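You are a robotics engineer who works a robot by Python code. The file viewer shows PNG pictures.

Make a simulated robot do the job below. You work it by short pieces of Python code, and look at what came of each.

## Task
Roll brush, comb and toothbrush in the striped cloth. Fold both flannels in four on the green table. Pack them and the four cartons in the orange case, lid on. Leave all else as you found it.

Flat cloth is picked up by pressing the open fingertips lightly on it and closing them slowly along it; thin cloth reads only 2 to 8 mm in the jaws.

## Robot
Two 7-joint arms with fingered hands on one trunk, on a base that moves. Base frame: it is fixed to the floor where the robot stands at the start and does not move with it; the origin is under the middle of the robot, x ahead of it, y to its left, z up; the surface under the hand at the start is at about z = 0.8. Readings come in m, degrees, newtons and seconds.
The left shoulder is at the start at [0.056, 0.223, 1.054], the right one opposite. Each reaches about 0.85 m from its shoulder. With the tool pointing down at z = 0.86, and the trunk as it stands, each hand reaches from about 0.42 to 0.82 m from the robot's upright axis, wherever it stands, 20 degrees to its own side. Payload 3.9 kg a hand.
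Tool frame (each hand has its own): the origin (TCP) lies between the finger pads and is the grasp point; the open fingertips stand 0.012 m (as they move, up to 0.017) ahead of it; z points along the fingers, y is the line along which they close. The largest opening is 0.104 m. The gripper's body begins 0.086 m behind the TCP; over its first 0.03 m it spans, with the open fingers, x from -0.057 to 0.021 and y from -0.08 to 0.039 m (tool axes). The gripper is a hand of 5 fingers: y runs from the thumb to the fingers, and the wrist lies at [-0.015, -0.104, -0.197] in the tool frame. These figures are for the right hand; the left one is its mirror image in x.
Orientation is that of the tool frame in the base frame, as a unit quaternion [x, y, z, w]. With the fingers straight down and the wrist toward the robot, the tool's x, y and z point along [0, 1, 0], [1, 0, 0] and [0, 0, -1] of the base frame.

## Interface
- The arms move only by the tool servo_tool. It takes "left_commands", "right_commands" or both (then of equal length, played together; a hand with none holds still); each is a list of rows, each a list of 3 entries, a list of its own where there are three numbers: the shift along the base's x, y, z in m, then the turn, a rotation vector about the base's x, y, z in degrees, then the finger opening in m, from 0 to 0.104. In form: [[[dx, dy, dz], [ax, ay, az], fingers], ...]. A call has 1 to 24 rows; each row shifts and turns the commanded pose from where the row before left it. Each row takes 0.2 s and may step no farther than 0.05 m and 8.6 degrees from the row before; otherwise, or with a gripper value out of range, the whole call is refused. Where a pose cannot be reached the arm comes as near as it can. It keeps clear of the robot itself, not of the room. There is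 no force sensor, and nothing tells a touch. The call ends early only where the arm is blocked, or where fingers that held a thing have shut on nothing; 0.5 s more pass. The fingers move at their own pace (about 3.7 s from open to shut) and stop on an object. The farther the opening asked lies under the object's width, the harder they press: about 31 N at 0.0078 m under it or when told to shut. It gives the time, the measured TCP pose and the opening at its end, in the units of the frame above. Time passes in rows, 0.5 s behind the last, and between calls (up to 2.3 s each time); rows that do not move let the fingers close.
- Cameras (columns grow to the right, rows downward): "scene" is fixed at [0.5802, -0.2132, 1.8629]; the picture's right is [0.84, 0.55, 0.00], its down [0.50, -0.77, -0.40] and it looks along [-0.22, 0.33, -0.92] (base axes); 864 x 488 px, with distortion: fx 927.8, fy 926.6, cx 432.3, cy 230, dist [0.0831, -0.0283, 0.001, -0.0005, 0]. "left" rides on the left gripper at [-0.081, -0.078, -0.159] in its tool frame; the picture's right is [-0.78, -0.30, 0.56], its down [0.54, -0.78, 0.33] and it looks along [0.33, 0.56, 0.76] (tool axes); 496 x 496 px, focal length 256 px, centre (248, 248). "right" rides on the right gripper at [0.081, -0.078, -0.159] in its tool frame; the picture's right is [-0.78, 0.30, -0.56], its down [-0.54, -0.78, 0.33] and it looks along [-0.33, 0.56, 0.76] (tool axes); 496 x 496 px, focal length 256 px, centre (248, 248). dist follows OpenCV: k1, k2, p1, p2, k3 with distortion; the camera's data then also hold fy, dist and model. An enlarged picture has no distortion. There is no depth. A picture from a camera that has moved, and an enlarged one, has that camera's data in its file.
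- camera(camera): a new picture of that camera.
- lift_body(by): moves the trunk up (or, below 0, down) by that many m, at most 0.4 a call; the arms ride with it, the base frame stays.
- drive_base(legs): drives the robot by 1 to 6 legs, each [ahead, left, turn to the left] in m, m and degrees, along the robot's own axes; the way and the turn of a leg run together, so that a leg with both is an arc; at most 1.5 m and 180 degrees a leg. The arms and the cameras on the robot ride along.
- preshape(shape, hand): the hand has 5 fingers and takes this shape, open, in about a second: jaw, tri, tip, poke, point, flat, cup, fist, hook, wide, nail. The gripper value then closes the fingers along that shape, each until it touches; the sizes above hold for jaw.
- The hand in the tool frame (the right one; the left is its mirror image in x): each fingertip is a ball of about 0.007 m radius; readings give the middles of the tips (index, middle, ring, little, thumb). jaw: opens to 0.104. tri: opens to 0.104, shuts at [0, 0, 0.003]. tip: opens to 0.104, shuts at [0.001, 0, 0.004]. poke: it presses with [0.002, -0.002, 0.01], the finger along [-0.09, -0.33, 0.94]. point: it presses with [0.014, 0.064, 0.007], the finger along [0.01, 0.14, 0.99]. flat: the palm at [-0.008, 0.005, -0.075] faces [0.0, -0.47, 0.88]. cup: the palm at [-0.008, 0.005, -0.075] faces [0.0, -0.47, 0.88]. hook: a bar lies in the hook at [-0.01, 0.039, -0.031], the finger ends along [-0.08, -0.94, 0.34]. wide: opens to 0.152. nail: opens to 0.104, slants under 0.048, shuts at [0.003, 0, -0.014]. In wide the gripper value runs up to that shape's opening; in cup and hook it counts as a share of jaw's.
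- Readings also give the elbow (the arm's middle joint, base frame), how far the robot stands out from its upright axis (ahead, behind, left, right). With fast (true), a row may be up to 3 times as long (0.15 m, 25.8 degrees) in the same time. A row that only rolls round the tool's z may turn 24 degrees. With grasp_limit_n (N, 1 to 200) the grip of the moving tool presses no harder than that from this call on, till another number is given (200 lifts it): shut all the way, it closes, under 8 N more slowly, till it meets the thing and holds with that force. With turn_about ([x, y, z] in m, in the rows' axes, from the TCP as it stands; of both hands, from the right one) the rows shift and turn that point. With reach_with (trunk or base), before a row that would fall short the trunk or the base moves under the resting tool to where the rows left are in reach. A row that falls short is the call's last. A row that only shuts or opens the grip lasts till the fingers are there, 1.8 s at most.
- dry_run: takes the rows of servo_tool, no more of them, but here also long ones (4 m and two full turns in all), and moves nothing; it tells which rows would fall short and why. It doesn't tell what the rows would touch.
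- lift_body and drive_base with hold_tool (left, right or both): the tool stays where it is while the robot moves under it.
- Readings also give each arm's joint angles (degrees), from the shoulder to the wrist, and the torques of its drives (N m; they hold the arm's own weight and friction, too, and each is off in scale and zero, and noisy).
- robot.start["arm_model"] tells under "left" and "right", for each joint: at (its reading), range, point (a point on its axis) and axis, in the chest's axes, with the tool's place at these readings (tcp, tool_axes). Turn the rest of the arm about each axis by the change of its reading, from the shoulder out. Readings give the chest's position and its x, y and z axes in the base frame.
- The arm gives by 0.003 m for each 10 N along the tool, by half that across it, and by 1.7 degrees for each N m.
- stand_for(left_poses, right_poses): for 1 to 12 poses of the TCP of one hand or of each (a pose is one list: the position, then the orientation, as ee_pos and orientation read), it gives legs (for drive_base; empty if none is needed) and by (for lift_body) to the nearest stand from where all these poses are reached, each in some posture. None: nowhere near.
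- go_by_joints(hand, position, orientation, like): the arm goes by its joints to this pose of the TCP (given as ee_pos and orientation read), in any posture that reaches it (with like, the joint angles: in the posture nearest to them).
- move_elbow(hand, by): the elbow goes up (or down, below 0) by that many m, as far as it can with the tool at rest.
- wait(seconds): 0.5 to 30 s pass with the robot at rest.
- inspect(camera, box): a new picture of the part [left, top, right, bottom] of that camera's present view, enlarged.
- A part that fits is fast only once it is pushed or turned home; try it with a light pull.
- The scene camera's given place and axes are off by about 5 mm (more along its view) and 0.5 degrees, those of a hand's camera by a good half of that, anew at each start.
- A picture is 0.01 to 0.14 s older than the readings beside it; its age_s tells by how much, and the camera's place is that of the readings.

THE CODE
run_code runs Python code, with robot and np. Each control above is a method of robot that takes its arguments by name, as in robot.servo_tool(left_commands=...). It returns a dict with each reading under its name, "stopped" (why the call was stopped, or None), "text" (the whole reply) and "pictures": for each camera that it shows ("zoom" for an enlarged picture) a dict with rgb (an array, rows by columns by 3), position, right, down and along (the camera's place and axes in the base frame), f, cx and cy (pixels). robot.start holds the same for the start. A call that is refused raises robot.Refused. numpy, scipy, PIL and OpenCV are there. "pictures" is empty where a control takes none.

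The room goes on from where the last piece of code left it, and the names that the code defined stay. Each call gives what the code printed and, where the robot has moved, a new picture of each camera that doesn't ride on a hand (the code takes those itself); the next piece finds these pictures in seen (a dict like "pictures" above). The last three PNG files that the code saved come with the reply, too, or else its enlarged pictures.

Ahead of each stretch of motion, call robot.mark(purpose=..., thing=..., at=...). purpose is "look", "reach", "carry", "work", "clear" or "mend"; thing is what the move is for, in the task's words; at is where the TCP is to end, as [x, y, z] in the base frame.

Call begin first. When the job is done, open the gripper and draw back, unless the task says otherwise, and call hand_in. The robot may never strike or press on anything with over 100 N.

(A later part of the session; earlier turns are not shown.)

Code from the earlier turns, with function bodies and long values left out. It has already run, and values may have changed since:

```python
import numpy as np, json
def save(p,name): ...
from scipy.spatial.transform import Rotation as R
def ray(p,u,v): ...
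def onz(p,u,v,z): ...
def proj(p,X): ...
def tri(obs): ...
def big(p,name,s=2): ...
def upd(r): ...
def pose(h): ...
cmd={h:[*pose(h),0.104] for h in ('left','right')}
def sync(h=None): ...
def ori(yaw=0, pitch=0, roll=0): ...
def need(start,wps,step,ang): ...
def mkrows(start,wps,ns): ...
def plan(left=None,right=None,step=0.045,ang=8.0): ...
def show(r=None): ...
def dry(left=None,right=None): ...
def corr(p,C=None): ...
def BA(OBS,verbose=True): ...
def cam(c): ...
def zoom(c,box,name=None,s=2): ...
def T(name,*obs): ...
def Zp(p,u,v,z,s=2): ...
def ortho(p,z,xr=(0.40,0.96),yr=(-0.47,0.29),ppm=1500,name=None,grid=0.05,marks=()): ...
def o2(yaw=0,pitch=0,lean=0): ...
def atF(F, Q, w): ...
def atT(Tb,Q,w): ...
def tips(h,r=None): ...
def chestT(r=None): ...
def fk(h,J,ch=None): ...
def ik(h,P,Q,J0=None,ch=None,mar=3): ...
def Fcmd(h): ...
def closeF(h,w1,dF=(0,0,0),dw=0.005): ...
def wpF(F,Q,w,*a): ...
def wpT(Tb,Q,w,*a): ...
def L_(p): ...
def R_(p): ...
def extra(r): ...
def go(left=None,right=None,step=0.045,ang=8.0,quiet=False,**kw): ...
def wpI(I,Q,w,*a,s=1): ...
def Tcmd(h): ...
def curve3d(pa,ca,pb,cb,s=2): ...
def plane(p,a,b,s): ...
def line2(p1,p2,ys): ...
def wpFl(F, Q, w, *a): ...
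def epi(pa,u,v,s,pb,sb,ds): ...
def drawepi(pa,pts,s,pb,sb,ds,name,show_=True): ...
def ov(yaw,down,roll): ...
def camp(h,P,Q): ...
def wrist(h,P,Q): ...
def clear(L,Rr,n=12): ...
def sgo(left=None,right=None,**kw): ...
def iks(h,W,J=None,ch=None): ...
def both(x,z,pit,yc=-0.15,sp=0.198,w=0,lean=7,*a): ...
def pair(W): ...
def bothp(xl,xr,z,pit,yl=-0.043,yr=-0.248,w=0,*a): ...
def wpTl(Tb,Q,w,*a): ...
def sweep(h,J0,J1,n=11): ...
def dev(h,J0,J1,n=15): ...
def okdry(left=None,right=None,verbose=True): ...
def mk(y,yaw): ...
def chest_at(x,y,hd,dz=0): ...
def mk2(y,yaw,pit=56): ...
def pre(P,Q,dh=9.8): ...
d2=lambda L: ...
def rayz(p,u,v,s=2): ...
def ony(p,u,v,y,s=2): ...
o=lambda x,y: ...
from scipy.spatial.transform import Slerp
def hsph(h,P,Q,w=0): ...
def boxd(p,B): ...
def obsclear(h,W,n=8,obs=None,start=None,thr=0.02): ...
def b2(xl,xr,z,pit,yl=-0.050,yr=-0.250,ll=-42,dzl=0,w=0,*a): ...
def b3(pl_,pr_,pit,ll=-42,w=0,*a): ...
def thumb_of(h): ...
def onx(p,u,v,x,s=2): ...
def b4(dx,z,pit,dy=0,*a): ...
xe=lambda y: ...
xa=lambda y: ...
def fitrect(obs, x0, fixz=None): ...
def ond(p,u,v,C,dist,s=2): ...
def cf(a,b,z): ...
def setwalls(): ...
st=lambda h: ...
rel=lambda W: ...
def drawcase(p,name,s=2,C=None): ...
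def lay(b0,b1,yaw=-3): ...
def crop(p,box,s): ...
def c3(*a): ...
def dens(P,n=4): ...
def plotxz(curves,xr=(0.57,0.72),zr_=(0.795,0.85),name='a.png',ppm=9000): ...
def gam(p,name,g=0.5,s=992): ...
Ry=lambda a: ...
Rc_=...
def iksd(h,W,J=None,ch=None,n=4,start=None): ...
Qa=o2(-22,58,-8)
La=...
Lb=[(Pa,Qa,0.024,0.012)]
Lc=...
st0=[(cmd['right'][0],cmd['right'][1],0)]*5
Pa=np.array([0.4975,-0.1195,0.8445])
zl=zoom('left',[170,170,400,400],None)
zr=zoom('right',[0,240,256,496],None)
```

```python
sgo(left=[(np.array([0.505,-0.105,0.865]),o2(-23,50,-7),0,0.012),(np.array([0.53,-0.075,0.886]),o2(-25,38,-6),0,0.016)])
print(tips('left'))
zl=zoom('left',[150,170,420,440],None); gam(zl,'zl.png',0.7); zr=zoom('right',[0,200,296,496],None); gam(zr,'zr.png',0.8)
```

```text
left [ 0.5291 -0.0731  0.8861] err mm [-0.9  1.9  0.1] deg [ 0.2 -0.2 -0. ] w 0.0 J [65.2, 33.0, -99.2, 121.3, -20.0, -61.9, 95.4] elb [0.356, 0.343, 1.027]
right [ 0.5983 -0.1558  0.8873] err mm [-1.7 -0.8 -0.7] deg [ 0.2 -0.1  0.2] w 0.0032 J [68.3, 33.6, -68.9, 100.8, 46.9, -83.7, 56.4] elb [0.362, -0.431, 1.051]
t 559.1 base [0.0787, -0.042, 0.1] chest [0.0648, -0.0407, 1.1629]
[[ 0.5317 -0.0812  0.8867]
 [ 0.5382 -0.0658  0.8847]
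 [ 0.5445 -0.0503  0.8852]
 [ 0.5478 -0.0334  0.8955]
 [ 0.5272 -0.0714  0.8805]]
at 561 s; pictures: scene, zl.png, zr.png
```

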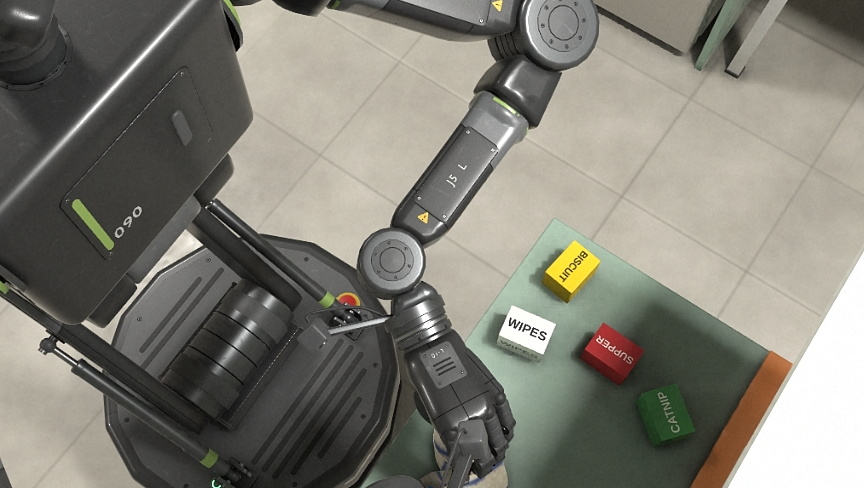

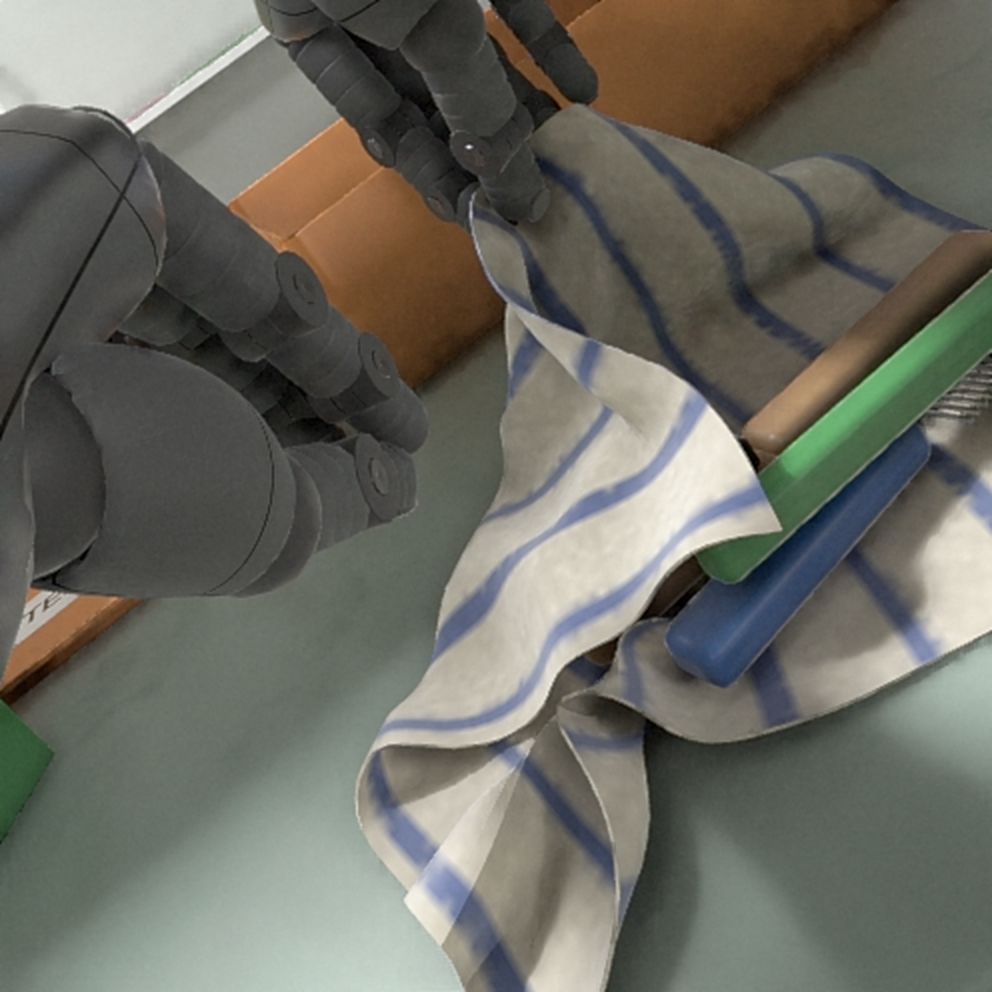

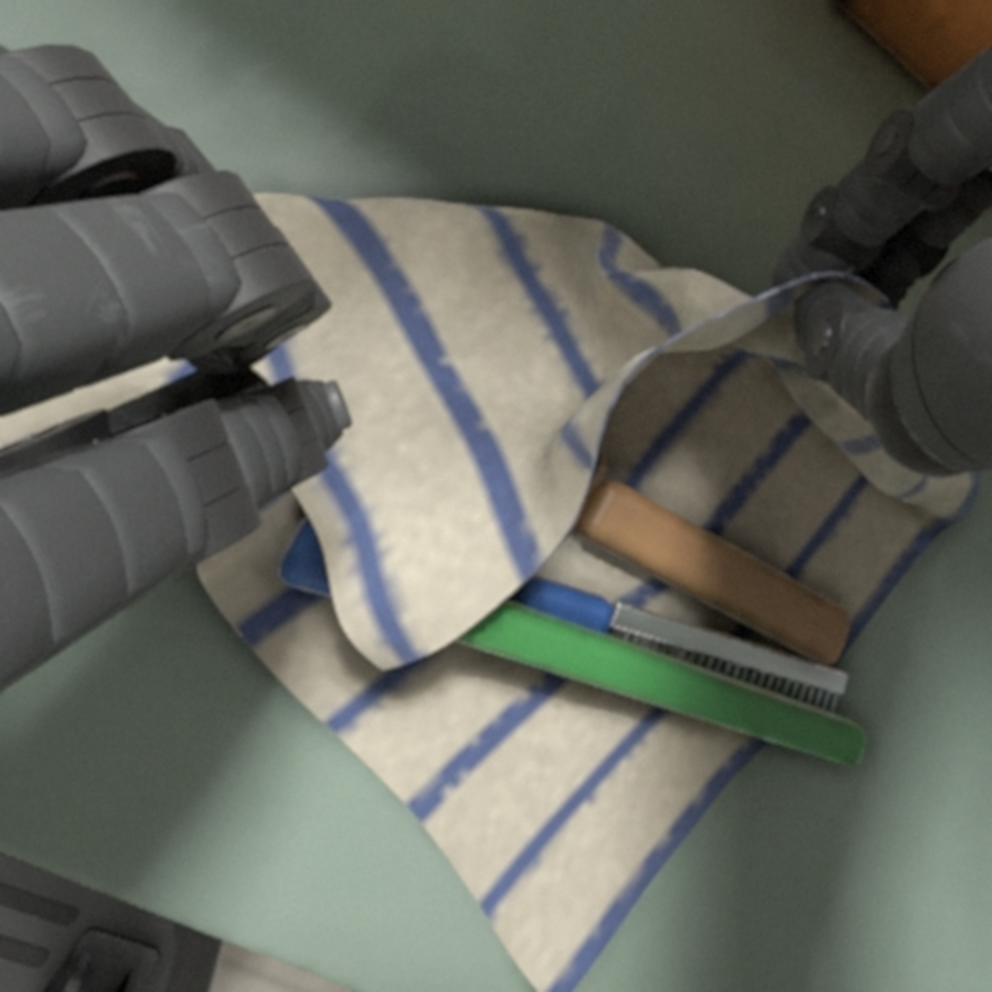

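```python
L=[(np.array([0.49,-0.06,0.895]),o2(-22,42,-6),0.03),(np.array([0.44,-0.06,0.88]),o2(-20,52,-6),0.03)]
Rr=[(np.array([0.565,-0.165,0.903]),o2(7,2,1),0),(np.array([0.525,-0.178,0.903]),o2(10,14,2),0)]
clear(L,Rr); sgo(left=L,right=Rr,step=0.018)
zl=zoom('left',[170,150,430,410],None); gam(zl,'zl.png',0.7); zr=zoom('right',[0,150,330,480],None); gam(zr,'zr.png',0.8)
```

```text
least gap (np.float64(0.067), 'palm', 'cam', 0.09) largest TCP distance 0.147
left [ 0.4381 -0.0587  0.8803] err mm [-1.9  1.3  0.3] deg [ 0.4 -0.   0.2] w 0.0295 J [49.8, 32.5, -107.5, 128.5, -53.8, -80.3, 98.4] elb [0.31, 0.341, 0.962]
right [ 0.5231 -0.1777  0.9027] err mm [-1.9  0.3 -0.3] deg [ 0.2 -0.   0.2] w 0.0019 J [56.0, 51.7, -69.2, 131.7, 21.8, -73.6, 68.3] elb [0.28, -0.51, 1.036]
t 565.4 base [0.0787, -0.042, 0.1] chest [0.0636, -0.0411, 1.1625]
at 566 s; pictures: scene, zl.png, zr.png
```

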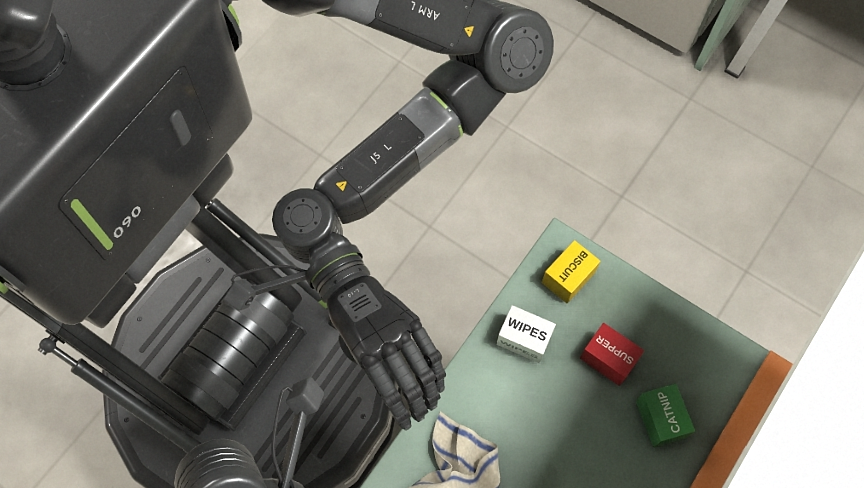

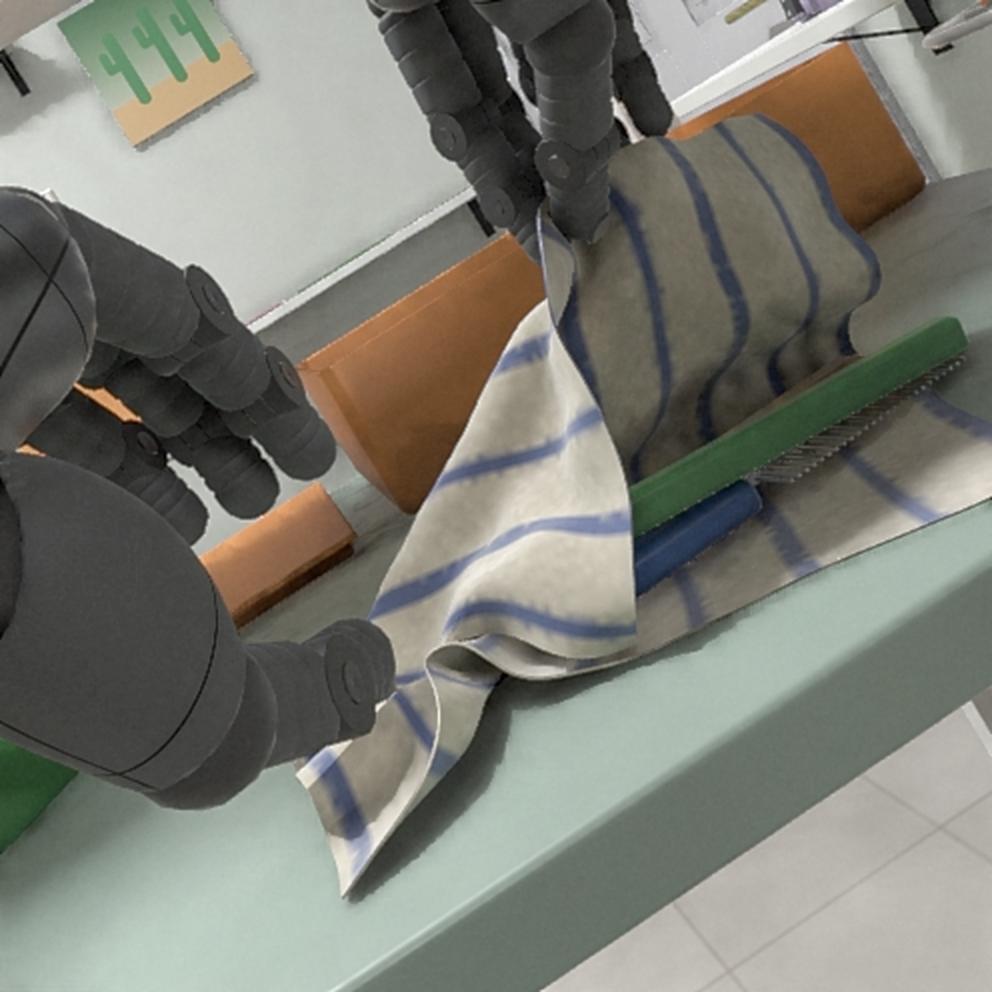

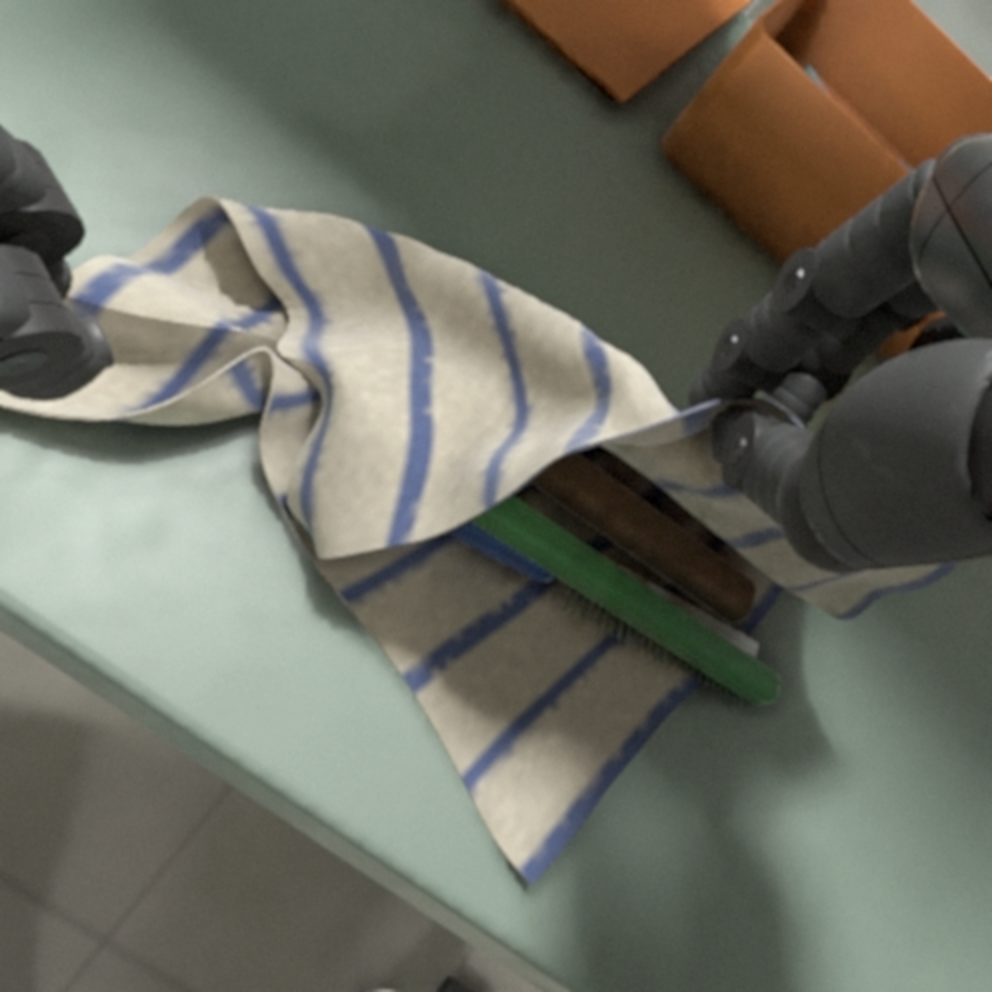

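```python
cE=T('corner',(zl,636,655,2),(zr,322,557,2))
s2=T('s2',(zl,630,522,2),(zr,402,544,2)); s3=T('s3',(zl,597,415,2),(zr,492,503,2)); s4=T('s4',(zl,552,340,2),(zr,575,448,2))
S2=c3(zl,[(590,522),(545,527),(500,545),(440,582)],zr,[(402,544),(415,490),(422,420),(420,350),(400,280),(380,232)]); print(np.round(S2,3))
S3=c3(zl,[(575,430),(550,447),(500,462),(450,478)],zr,[(492,503),(497,465),(520,425),(517,370),(502,310),(487,277)]); print(np.round(S3,3))
a=s3-s2; b=S2[1]-s2; n=np.cross(b,a); n/=np.linalg.norm(n); print(n, b/np.linalg.norm(b))
```

```text
corner [ 0.484  -0.1175  0.8027] [[5.4, -2.0], [-3.0, -4.3]]
s2 [ 0.486  -0.1331  0.8319] [[2.0, -0.9], [-1.1, -1.8]]
s3 [ 0.4955 -0.1434  0.8574] [[1.7, -0.8], [-1.0, -1.6]]
s4 [ 0.5087 -0.1492  0.8785] [[3.3, -1.6], [-2.2, -3.4]]
[[ 0.5   -0.127  0.833]
 [ 0.513 -0.119  0.835]
 [ 0.528 -0.108  0.832]
 [ 0.549 -0.089  0.827]]
[[ 0.51  -0.14   0.854]
 [ 0.527 -0.136  0.849]
 [ 0.541 -0.124  0.85 ]
 [ 0.552 -0.109  0.852]]
[ 0.4552 -0.7528 -0.4755] [0.8755 0.4758 0.0849]
at 566 s; pictures: none, as the robot has not moved
```

```python
Qa=ov(-8,25,-45); bb=np.array([0.875,0.476,0.085]); Pa=(s2+s3)/2+0.019*bb; print(Pa,Qa.apply([0,1,0]),Qa.apply([0,0,1]))
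La=[(Pa-0.05*bb+[-0.008,0.012,0.006],ov(-12,27,-35),0.034),(Pa-0.034*bb,Qa,0.034,0.02)]
Lb=[(Pa,Qa,0.034,0.009)]
Lc=[(np.array([0.525,-0.10,0.878]),ov(-12,42,-32),0),(np.array([0.57,-0.06,0.895]),ov(-20,62,-14),0),(np.array([0.62,-0.05,0.878]),o2(-28,10,-6),0),(np.array([0.655,-0.05,0.84]),o2(-30,2,-6),0)]
Rc_=[(np.array([0.54,-0.175,0.903]),o2(12,10,3),0),(np.array([0.585,-0.165,0.90]),o2(20,3,6),0),(np.array([0.628,-0.155,0.878]),o2(26,0,8),0),(np.array([0.655,-0.152,0.84]),o2(28,2,8),0)]
iksd('left',La+Lb+Lc,n=5); st0=[(cmd['right'][0],cmd['right'][1],0)]*3; clear(La+Lb,st0); clear(La+Lb+Lc,st0+Rc_); obsclear('left',La+Lb+Lc,thr=0.03); iksd('right',Rc_); obsclear('right',Rc_,thr=0.03)
```

```text
[ 0.5074 -0.1292  0.8463] [0.3943 0.6586 0.6409] [ 0.8975 -0.1261 -0.4226]
left [ 0.456 -0.141  0.848] [  31.   -0.  -96.   93.  -66. -105.  120.] 0.0 0.0 elb [0.26 0.16 0.87] wr [ 0.23 -0.14  0.85]
left [ 0.478 -0.145  0.843] [  29.   -6.  -90.   83.  -66. -107.  130.] 0.0 0.0 elb [0.25 0.12 0.87] wr [ 0.26 -0.18  0.85]
left [ 0.507 -0.129  0.846] [  32.   -4.  -88.   84.  -64. -104.  130.] 0.0 0.0 elb [0.26 0.14 0.88] wr [ 0.29 -0.16  0.85]
left [ 0.525 -0.1    0.878] [ 39.   7. -84. 106. -45. -99. 104.] 0.0 0.0 elb [0.3 0.2 0.9] wr [ 0.31 -0.1   0.94]
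left [ 0.57  -0.06   0.895] [ 53.  23. -76. 115.  -5. -81.  79.] 0.0 0.0 elb [0.35 0.29 0.97] wr [ 0.39 -0.01  1.02]
left [ 0.62  -0.05   0.878] [ 66.  27. -75.  97.  40. -55.  47.] 0.0 0.0 elb [0.37 0.31 1.03] wr [0.52 0.05 1.05]
left [ 0.655 -0.05   0.84 ] [ 69.  21. -77.  79.  53. -53.  33.] 0.0 0.0 elb [0.39 0.28 1.04] wr [0.58 0.04 1.03]
least gap (np.float64(0.053), 'tip', 'tip', 3.0) largest TCP distance 0.141
least gap (np.float64(0.029), 'cam', 'cam', 7.0) largest TCP distance 0.141
left {'table': (0.0196, 't_t', np.float64(2.0))}
right [ 0.54  -0.175  0.903] [ 59.  50. -69. 126.  31. -71.  63.] 0.0 0.0 elb [ 0.29 -0.5   1.04] wr [ 0.41 -0.23  1.08]
right [ 0.585 -0.165  0.9  ] [ 65.  45. -68. 110.  50. -64.  45.] 0.0 0.0 elb [ 0.32 -0.49  1.05] wr [ 0.49 -0.24  1.09]
right [ 0.628 -0.155  0.878] [ 67.  39. -69.  94.  61. -59.  29.] 0.0 0.0 elb [ 0.34 -0.46  1.05] wr [ 0.55 -0.24  1.07]
right [ 0.655 -0.152  0.84 ] [ 64.  35. -70.  84.  62. -51.  21.] 0.0 0.0 elb [ 0.35 -0.44  1.03] wr [ 0.58 -0.24  1.03]
right {'table': (0.0283, 't_m', np.float64(4.0)), 'nearwall': (0.0155, 'lit', np.float64(4.0))}
at 566 s; pictures: none, as the robot has not moved
```

```python
Qa=ov(-13,25,-46)
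La=[(Pa-0.05*bb+[-0.008,0.012,0.006],ov(-16,27,-35),0.036),(Pa-0.034*bb+[0,-0.003,0],Qa,0.036,0.02)]
Lb=[(Pa,Qa,0.036,0.009)]
sgo(left=La+Lb); print(tips('left'))
zl=zoom('left',[170,170,400,400],None); gam(zl,'zl.png',0.7); zr=zoom('right',[0,150,330,480],None); gam(zr,'zr.png',0.8)
```

```text
left [ 0.5059 -0.1284  0.847 ] err mm [-1.5  0.8  0.7] deg [ 0.4  0.2 -0.1] w 0.035 J [27.2, -0.6, -83.3, 88.5, -68.2, -96.3, 128.2] elb [0.242, 0.158, 0.865]
right [ 0.5227 -0.1779  0.9032] err mm [-2.3  0.1  0.2] deg [ 0.2 -0.   0.2] w 0.0019 J [56.0, 51.5, -69.2, 131.7, 21.8, -73.7, 68.3] elb [0.28, -0.509, 1.037]
t 568.5 base [0.0787, -0.042, 0.1] chest [0.0635, -0.0421, 1.163]
[[ 0.5218 -0.1179  0.865 ]
 [ 0.5187 -0.106   0.8549]
 [ 0.5145 -0.0909  0.8455]
 [ 0.5004 -0.0766  0.8421]
 [ 0.4969 -0.1456  0.8293]]
at 569 s; pictures: scene, zl.png, zr.png
```

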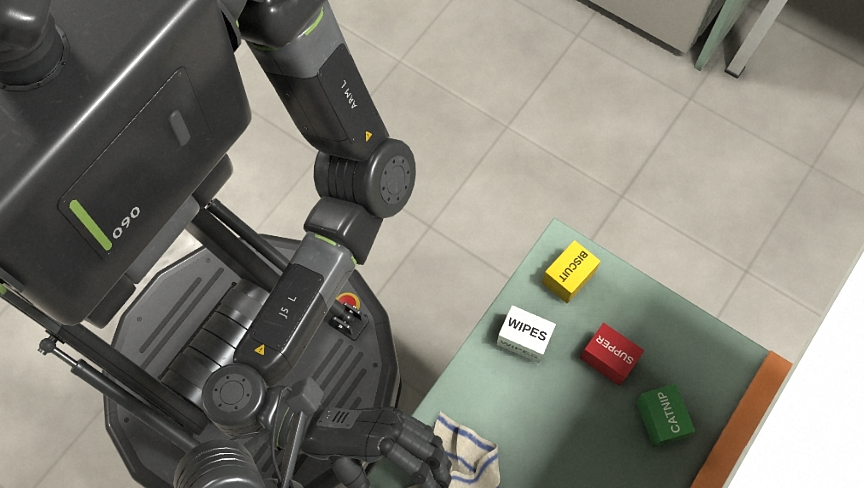

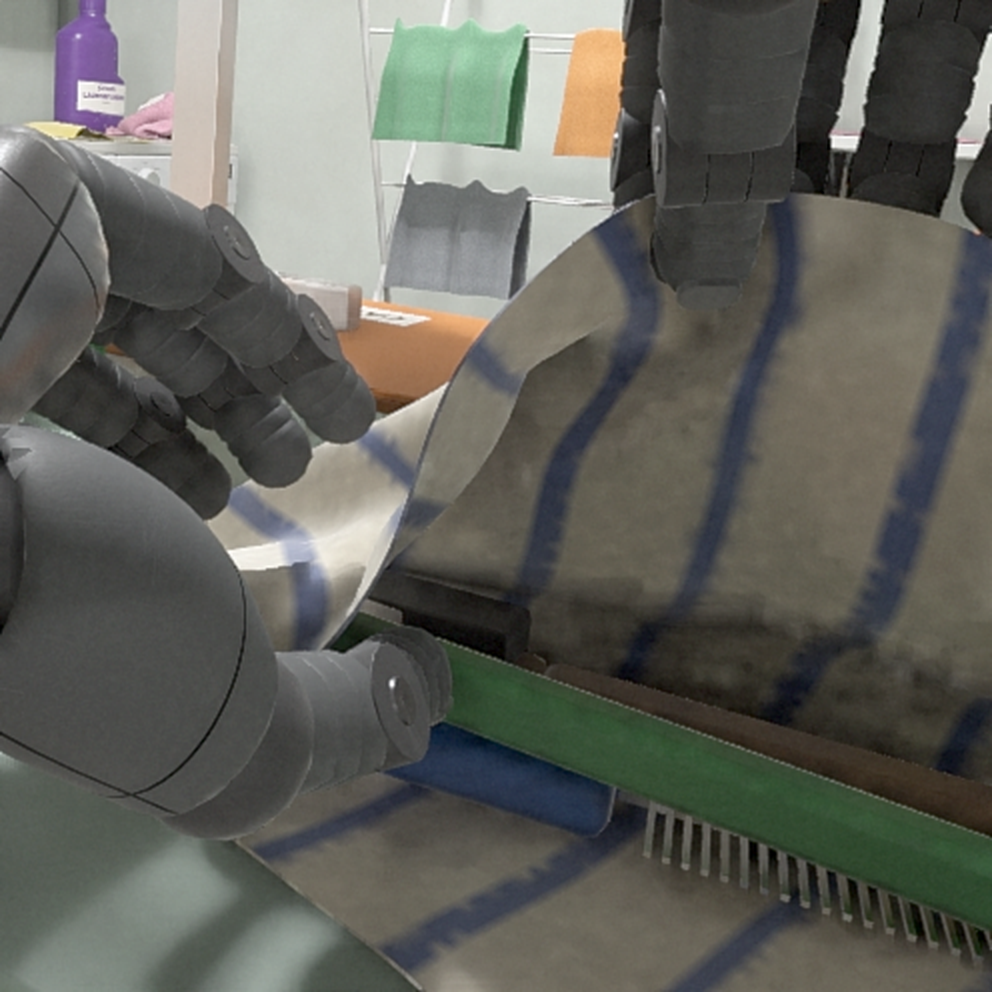

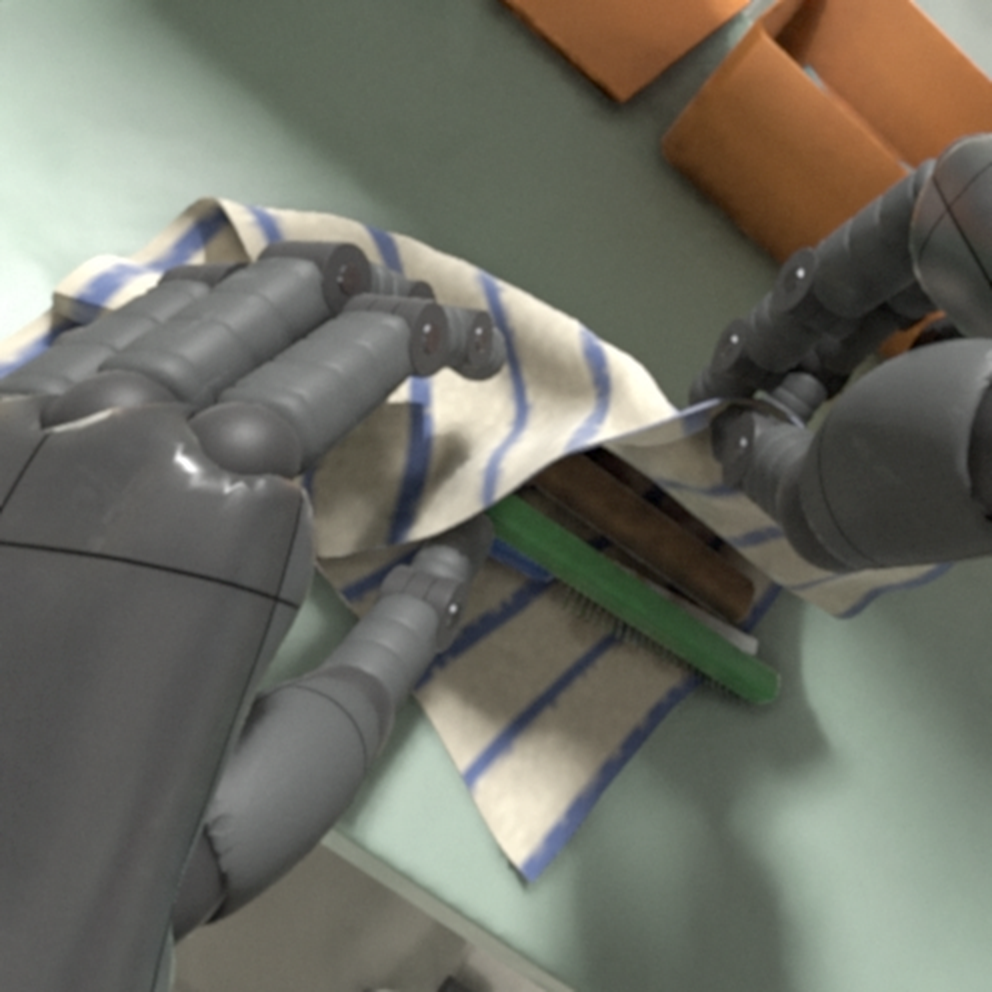

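```python
show()
ps=cam('scene'); pl=cam('left'); pr=cam('right')
gam(pl,'l.png',0.8); gam(pr,'r.png',0.8)
pz=zoom('scene',[180,150,500,400],'z.png')
import inspect as _i
print(Lc); print(Rc_)
```

```text
left [ 0.5059 -0.1284  0.847 ] err mm [-1.5  0.8  0.7] deg [ 0.4  0.2 -0.1] w 0.035 J [27.2, -0.6, -83.3, 88.5, -68.2, -96.3, 128.2] elb [0.242, 0.158, 0.865]
right [ 0.5227 -0.1779  0.9032] err mm [-2.3  0.1  0.2] deg [ 0.2 -0.   0.2] w 0.0019 J [56.0, 51.5, -69.2, 131.7, 21.8, -73.7, 68.3] elb [0.28, -0.509, 1.037]
t 568.5 base [0.0787, -0.042, 0.1] chest [0.0635, -0.0421, 1.163]
[(array([ 0.525, -0.1  ,  0.878]), Rotation.from_matrix(array([[-0.1705,  0.6652,  0.7269],
                            [ 0.9032,  0.4004, -0.1545],
                            [-0.3938,  0.6302, -0.6691]])), 0), (array([ 0.57 , -0.06 ,  0.895]), Rotation.from_matrix(array([[ 0.1311,  0.8878,  0.4412],
                            [ 0.9848, -0.0657, -0.1606],
                            [-0.1136,  0.4555, -0.8829]])), 0), (array([ 0.62 , -0.05 ,  0.878]), Rotation.from_matrix(array([[ 0.4829,  0.8695,  0.1034],
                            [ 0.8696, -0.4623, -0.1734],
                            [-0.1029,  0.1736, -0.9794]])), 0), (array([ 0.655, -0.05 ,  0.84 ]), Rotation.from_matrix(array([[ 0.5004,  0.8655, -0.0222],
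                            [ 0.8595, -0.4997, -0.1079],
                            [-0.1045,  0.0349, -0.9939]])), 0)]
[(array([ 0.54 , -0.175,  0.903]), Rotation.from_matrix(array([[-0.2165,  0.9633,  0.1587],
                            [ 0.9749,  0.2048,  0.0872],
                            [ 0.0515,  0.1736, -0.9835]])), 0), (array([ 0.585, -0.165,  0.9  ]), Rotation.from_matrix(array([[-0.3453,  0.9384,  0.0132],
                            [ 0.9327,  0.3416,  0.116 ],
                            [ 0.1044,  0.0523, -0.9932]])), 0), (array([ 0.628, -0.155,  0.878]), Rotation.from_matrix(array([[-0.4341,  0.8988, -0.061 ],
                            [ 0.89  ,  0.4384,  0.1251],
                            [ 0.1392,  0.    , -0.9903]])), 0), (array([ 0.655, -0.152,  0.84 ]), Rotation.from_matrix(array([[-0.4692,  0.8824, -0.0348],
                            [ 0.8721,  0.4692,  0.1391],
                            [ 0.1391,  0.0349, -0.9897]])), 0)]
at 569 s; pictures: l.png, r.png, z.png
```

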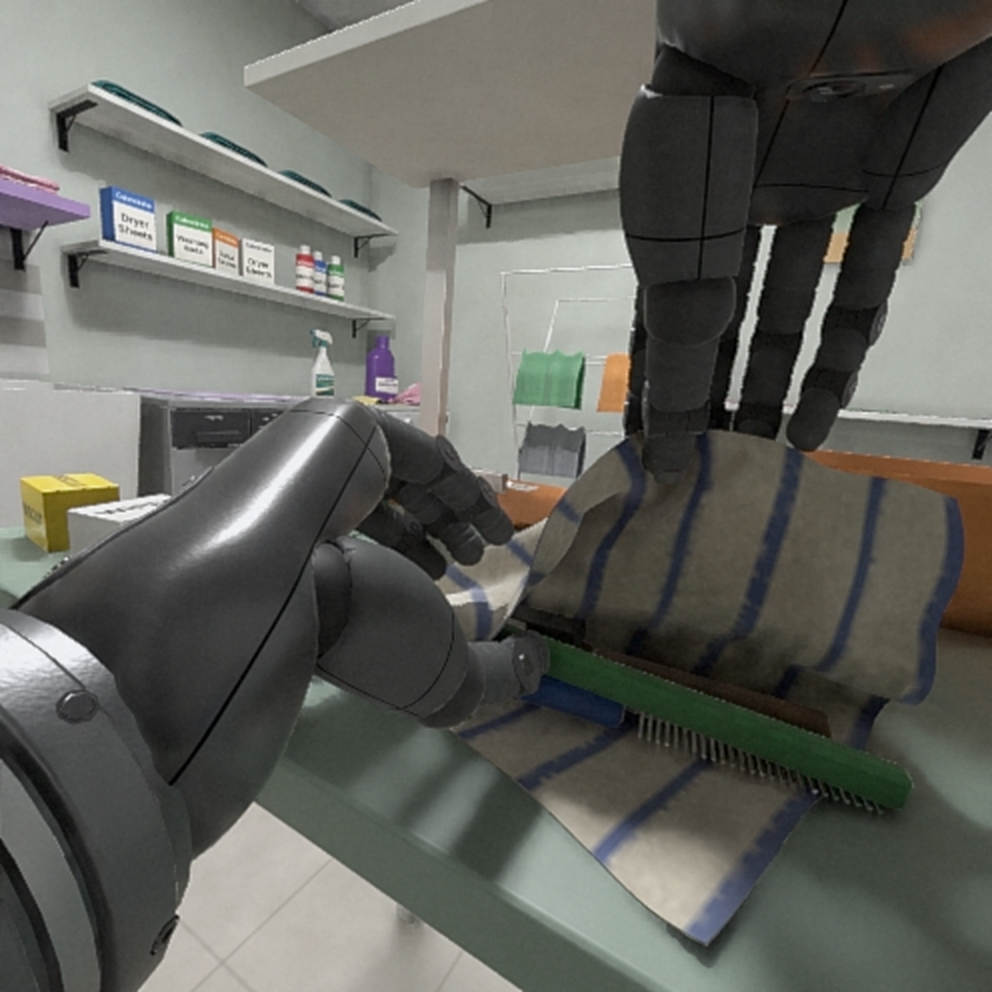

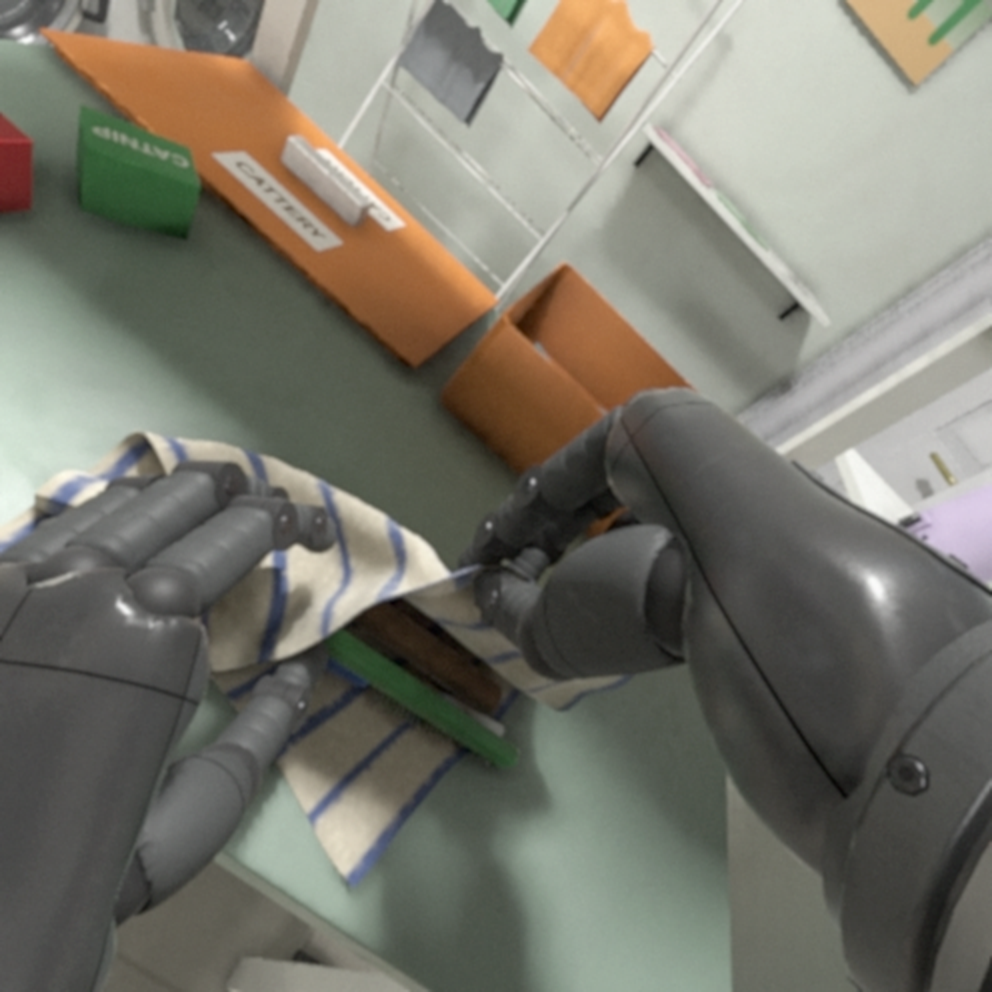

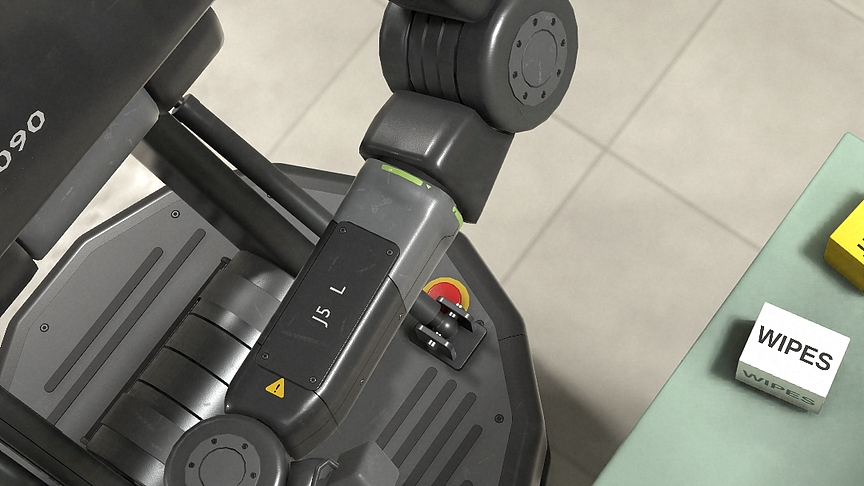

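```python
big(ps,'s.png')
tips('left'); tips('right')
```

```text
at 569 s; pictures: s.png
```

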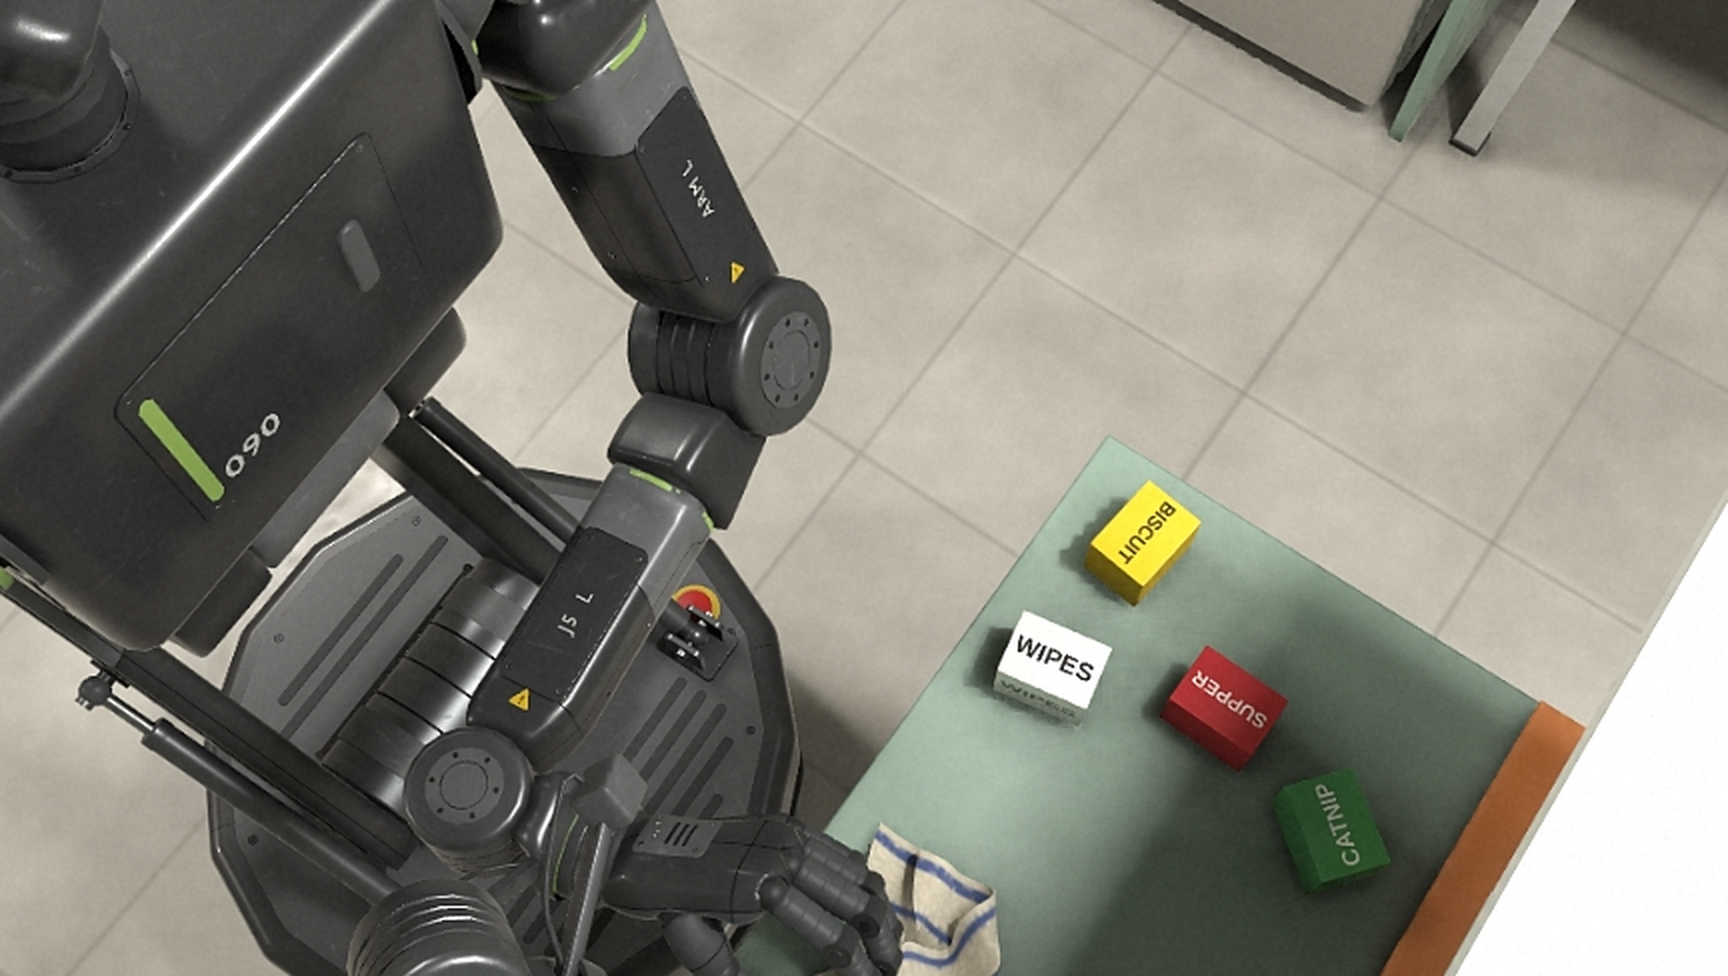

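```python
P,Q,w=cmd['left']; print(P,w,Q.apply([0,1,0]),Q.apply([0,0,1]))
bbv=np.array([0.875,0.476,0.085])
robot.mark(purpose='reach',thing='striped cloth',at=(P+0.005*bbv).round(3).tolist())
go(left=[(P+0.004*bbv+[0,0,0.001],Q,0.02,0.045,3),(P+0.005*bbv+[0,0,0.002],Q,0.0,0.045,4),(P+0.005*bbv+[0,0,0.002],Q,0.0,0.045,2)],grasp_limit_n=15)
pl=cam('left'); pr=cam('right')
gam(pl,'l.png',0.8); gam(pr,'r.png',0.8)
```

```text
[ 0.5074 -0.1292  0.8463] 0.036 [0.4479 0.6349 0.6296] [ 0.8831 -0.2039 -0.4226]
left [ 0.51   -0.1265  0.8487] err mm [-1.7  0.4 -0. ] deg [ 0.4  0.3 -0. ] w 0.0 J [27.5, -0.3, -82.9, 88.7, -67.8, -95.9, 128.0] elb [0.243, 0.16, 0.865]
right [ 0.5227 -0.178   0.9031] err mm [-2.3  0.   0.1] deg [ 0.3 -0.1  0.2] w 0.0019 J [56.0, 51.5, -69.2, 131.7, 21.8, -73.7, 68.3] elb [0.28, -0.509, 1.037]
t 572.1 base [0.0787, -0.042, 0.1] chest [0.0634, -0.0423, 1.163]
at 572 s; pictures: scene, l.png, r.png
```

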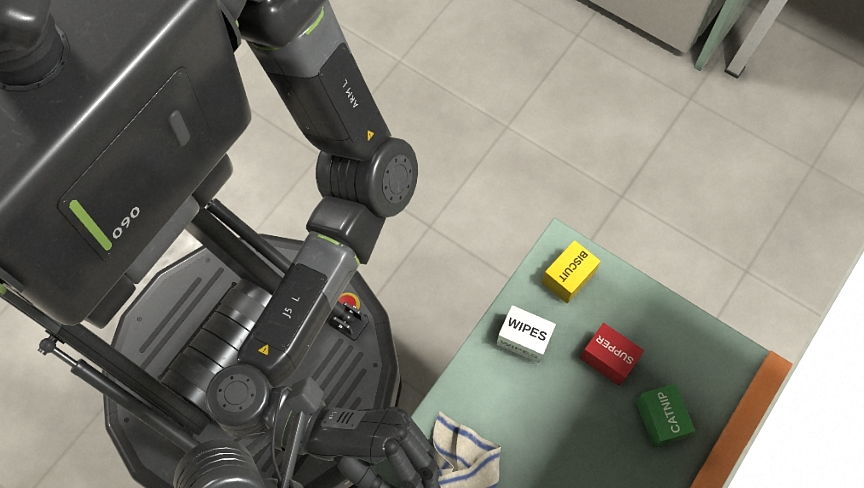

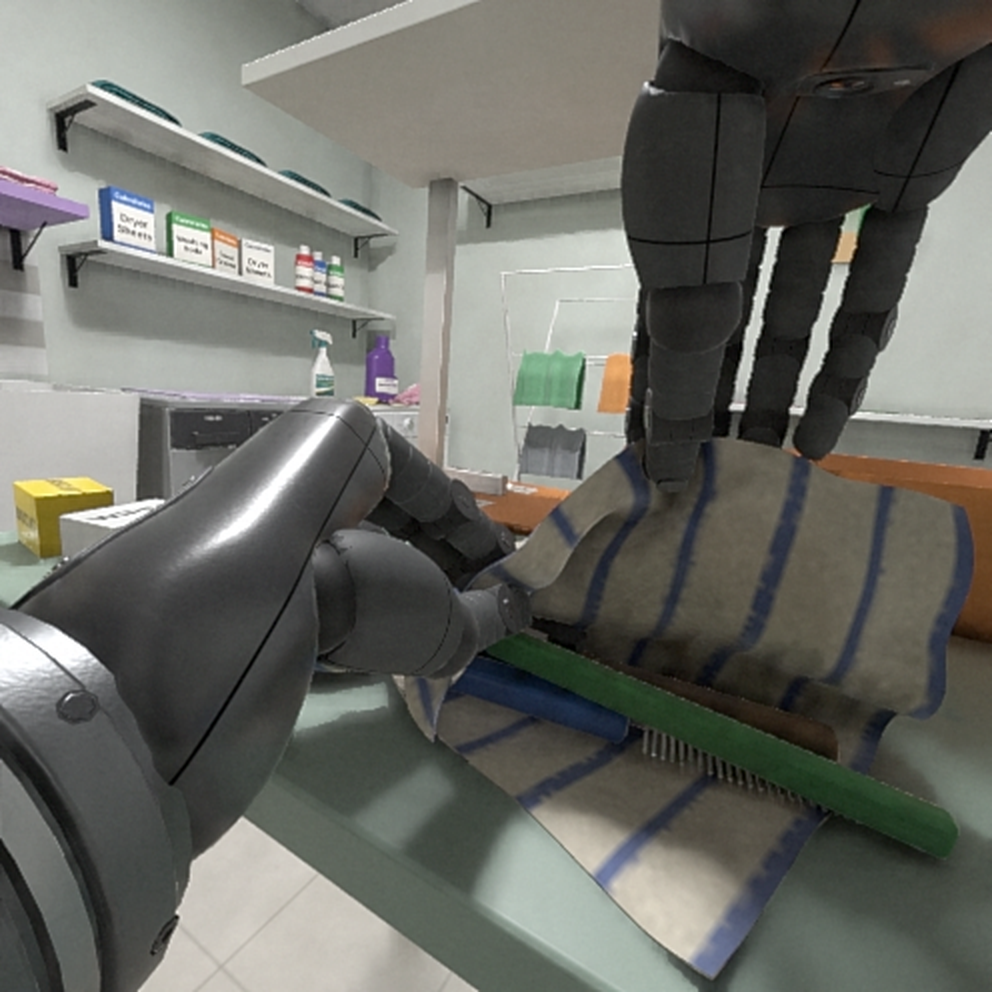

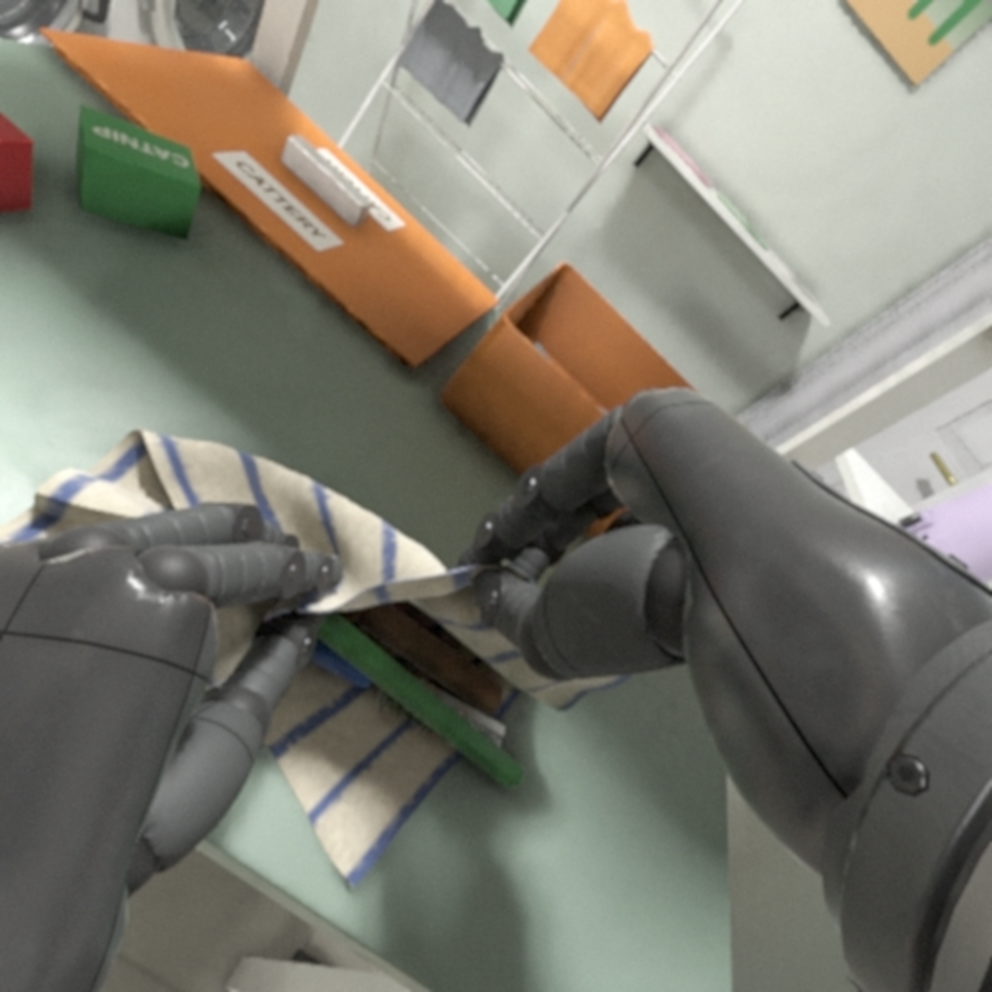

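```python
z1=zoom('right',[90,230,250,390],'z1.png'); z2=zoom('left',[190,230,350,390],'z2.png')
gam(z1,'z1.png',0.7); gam(z2,'z2.png',0.7)
```

```text
at 572 s; pictures: z1.png, z2.png
```

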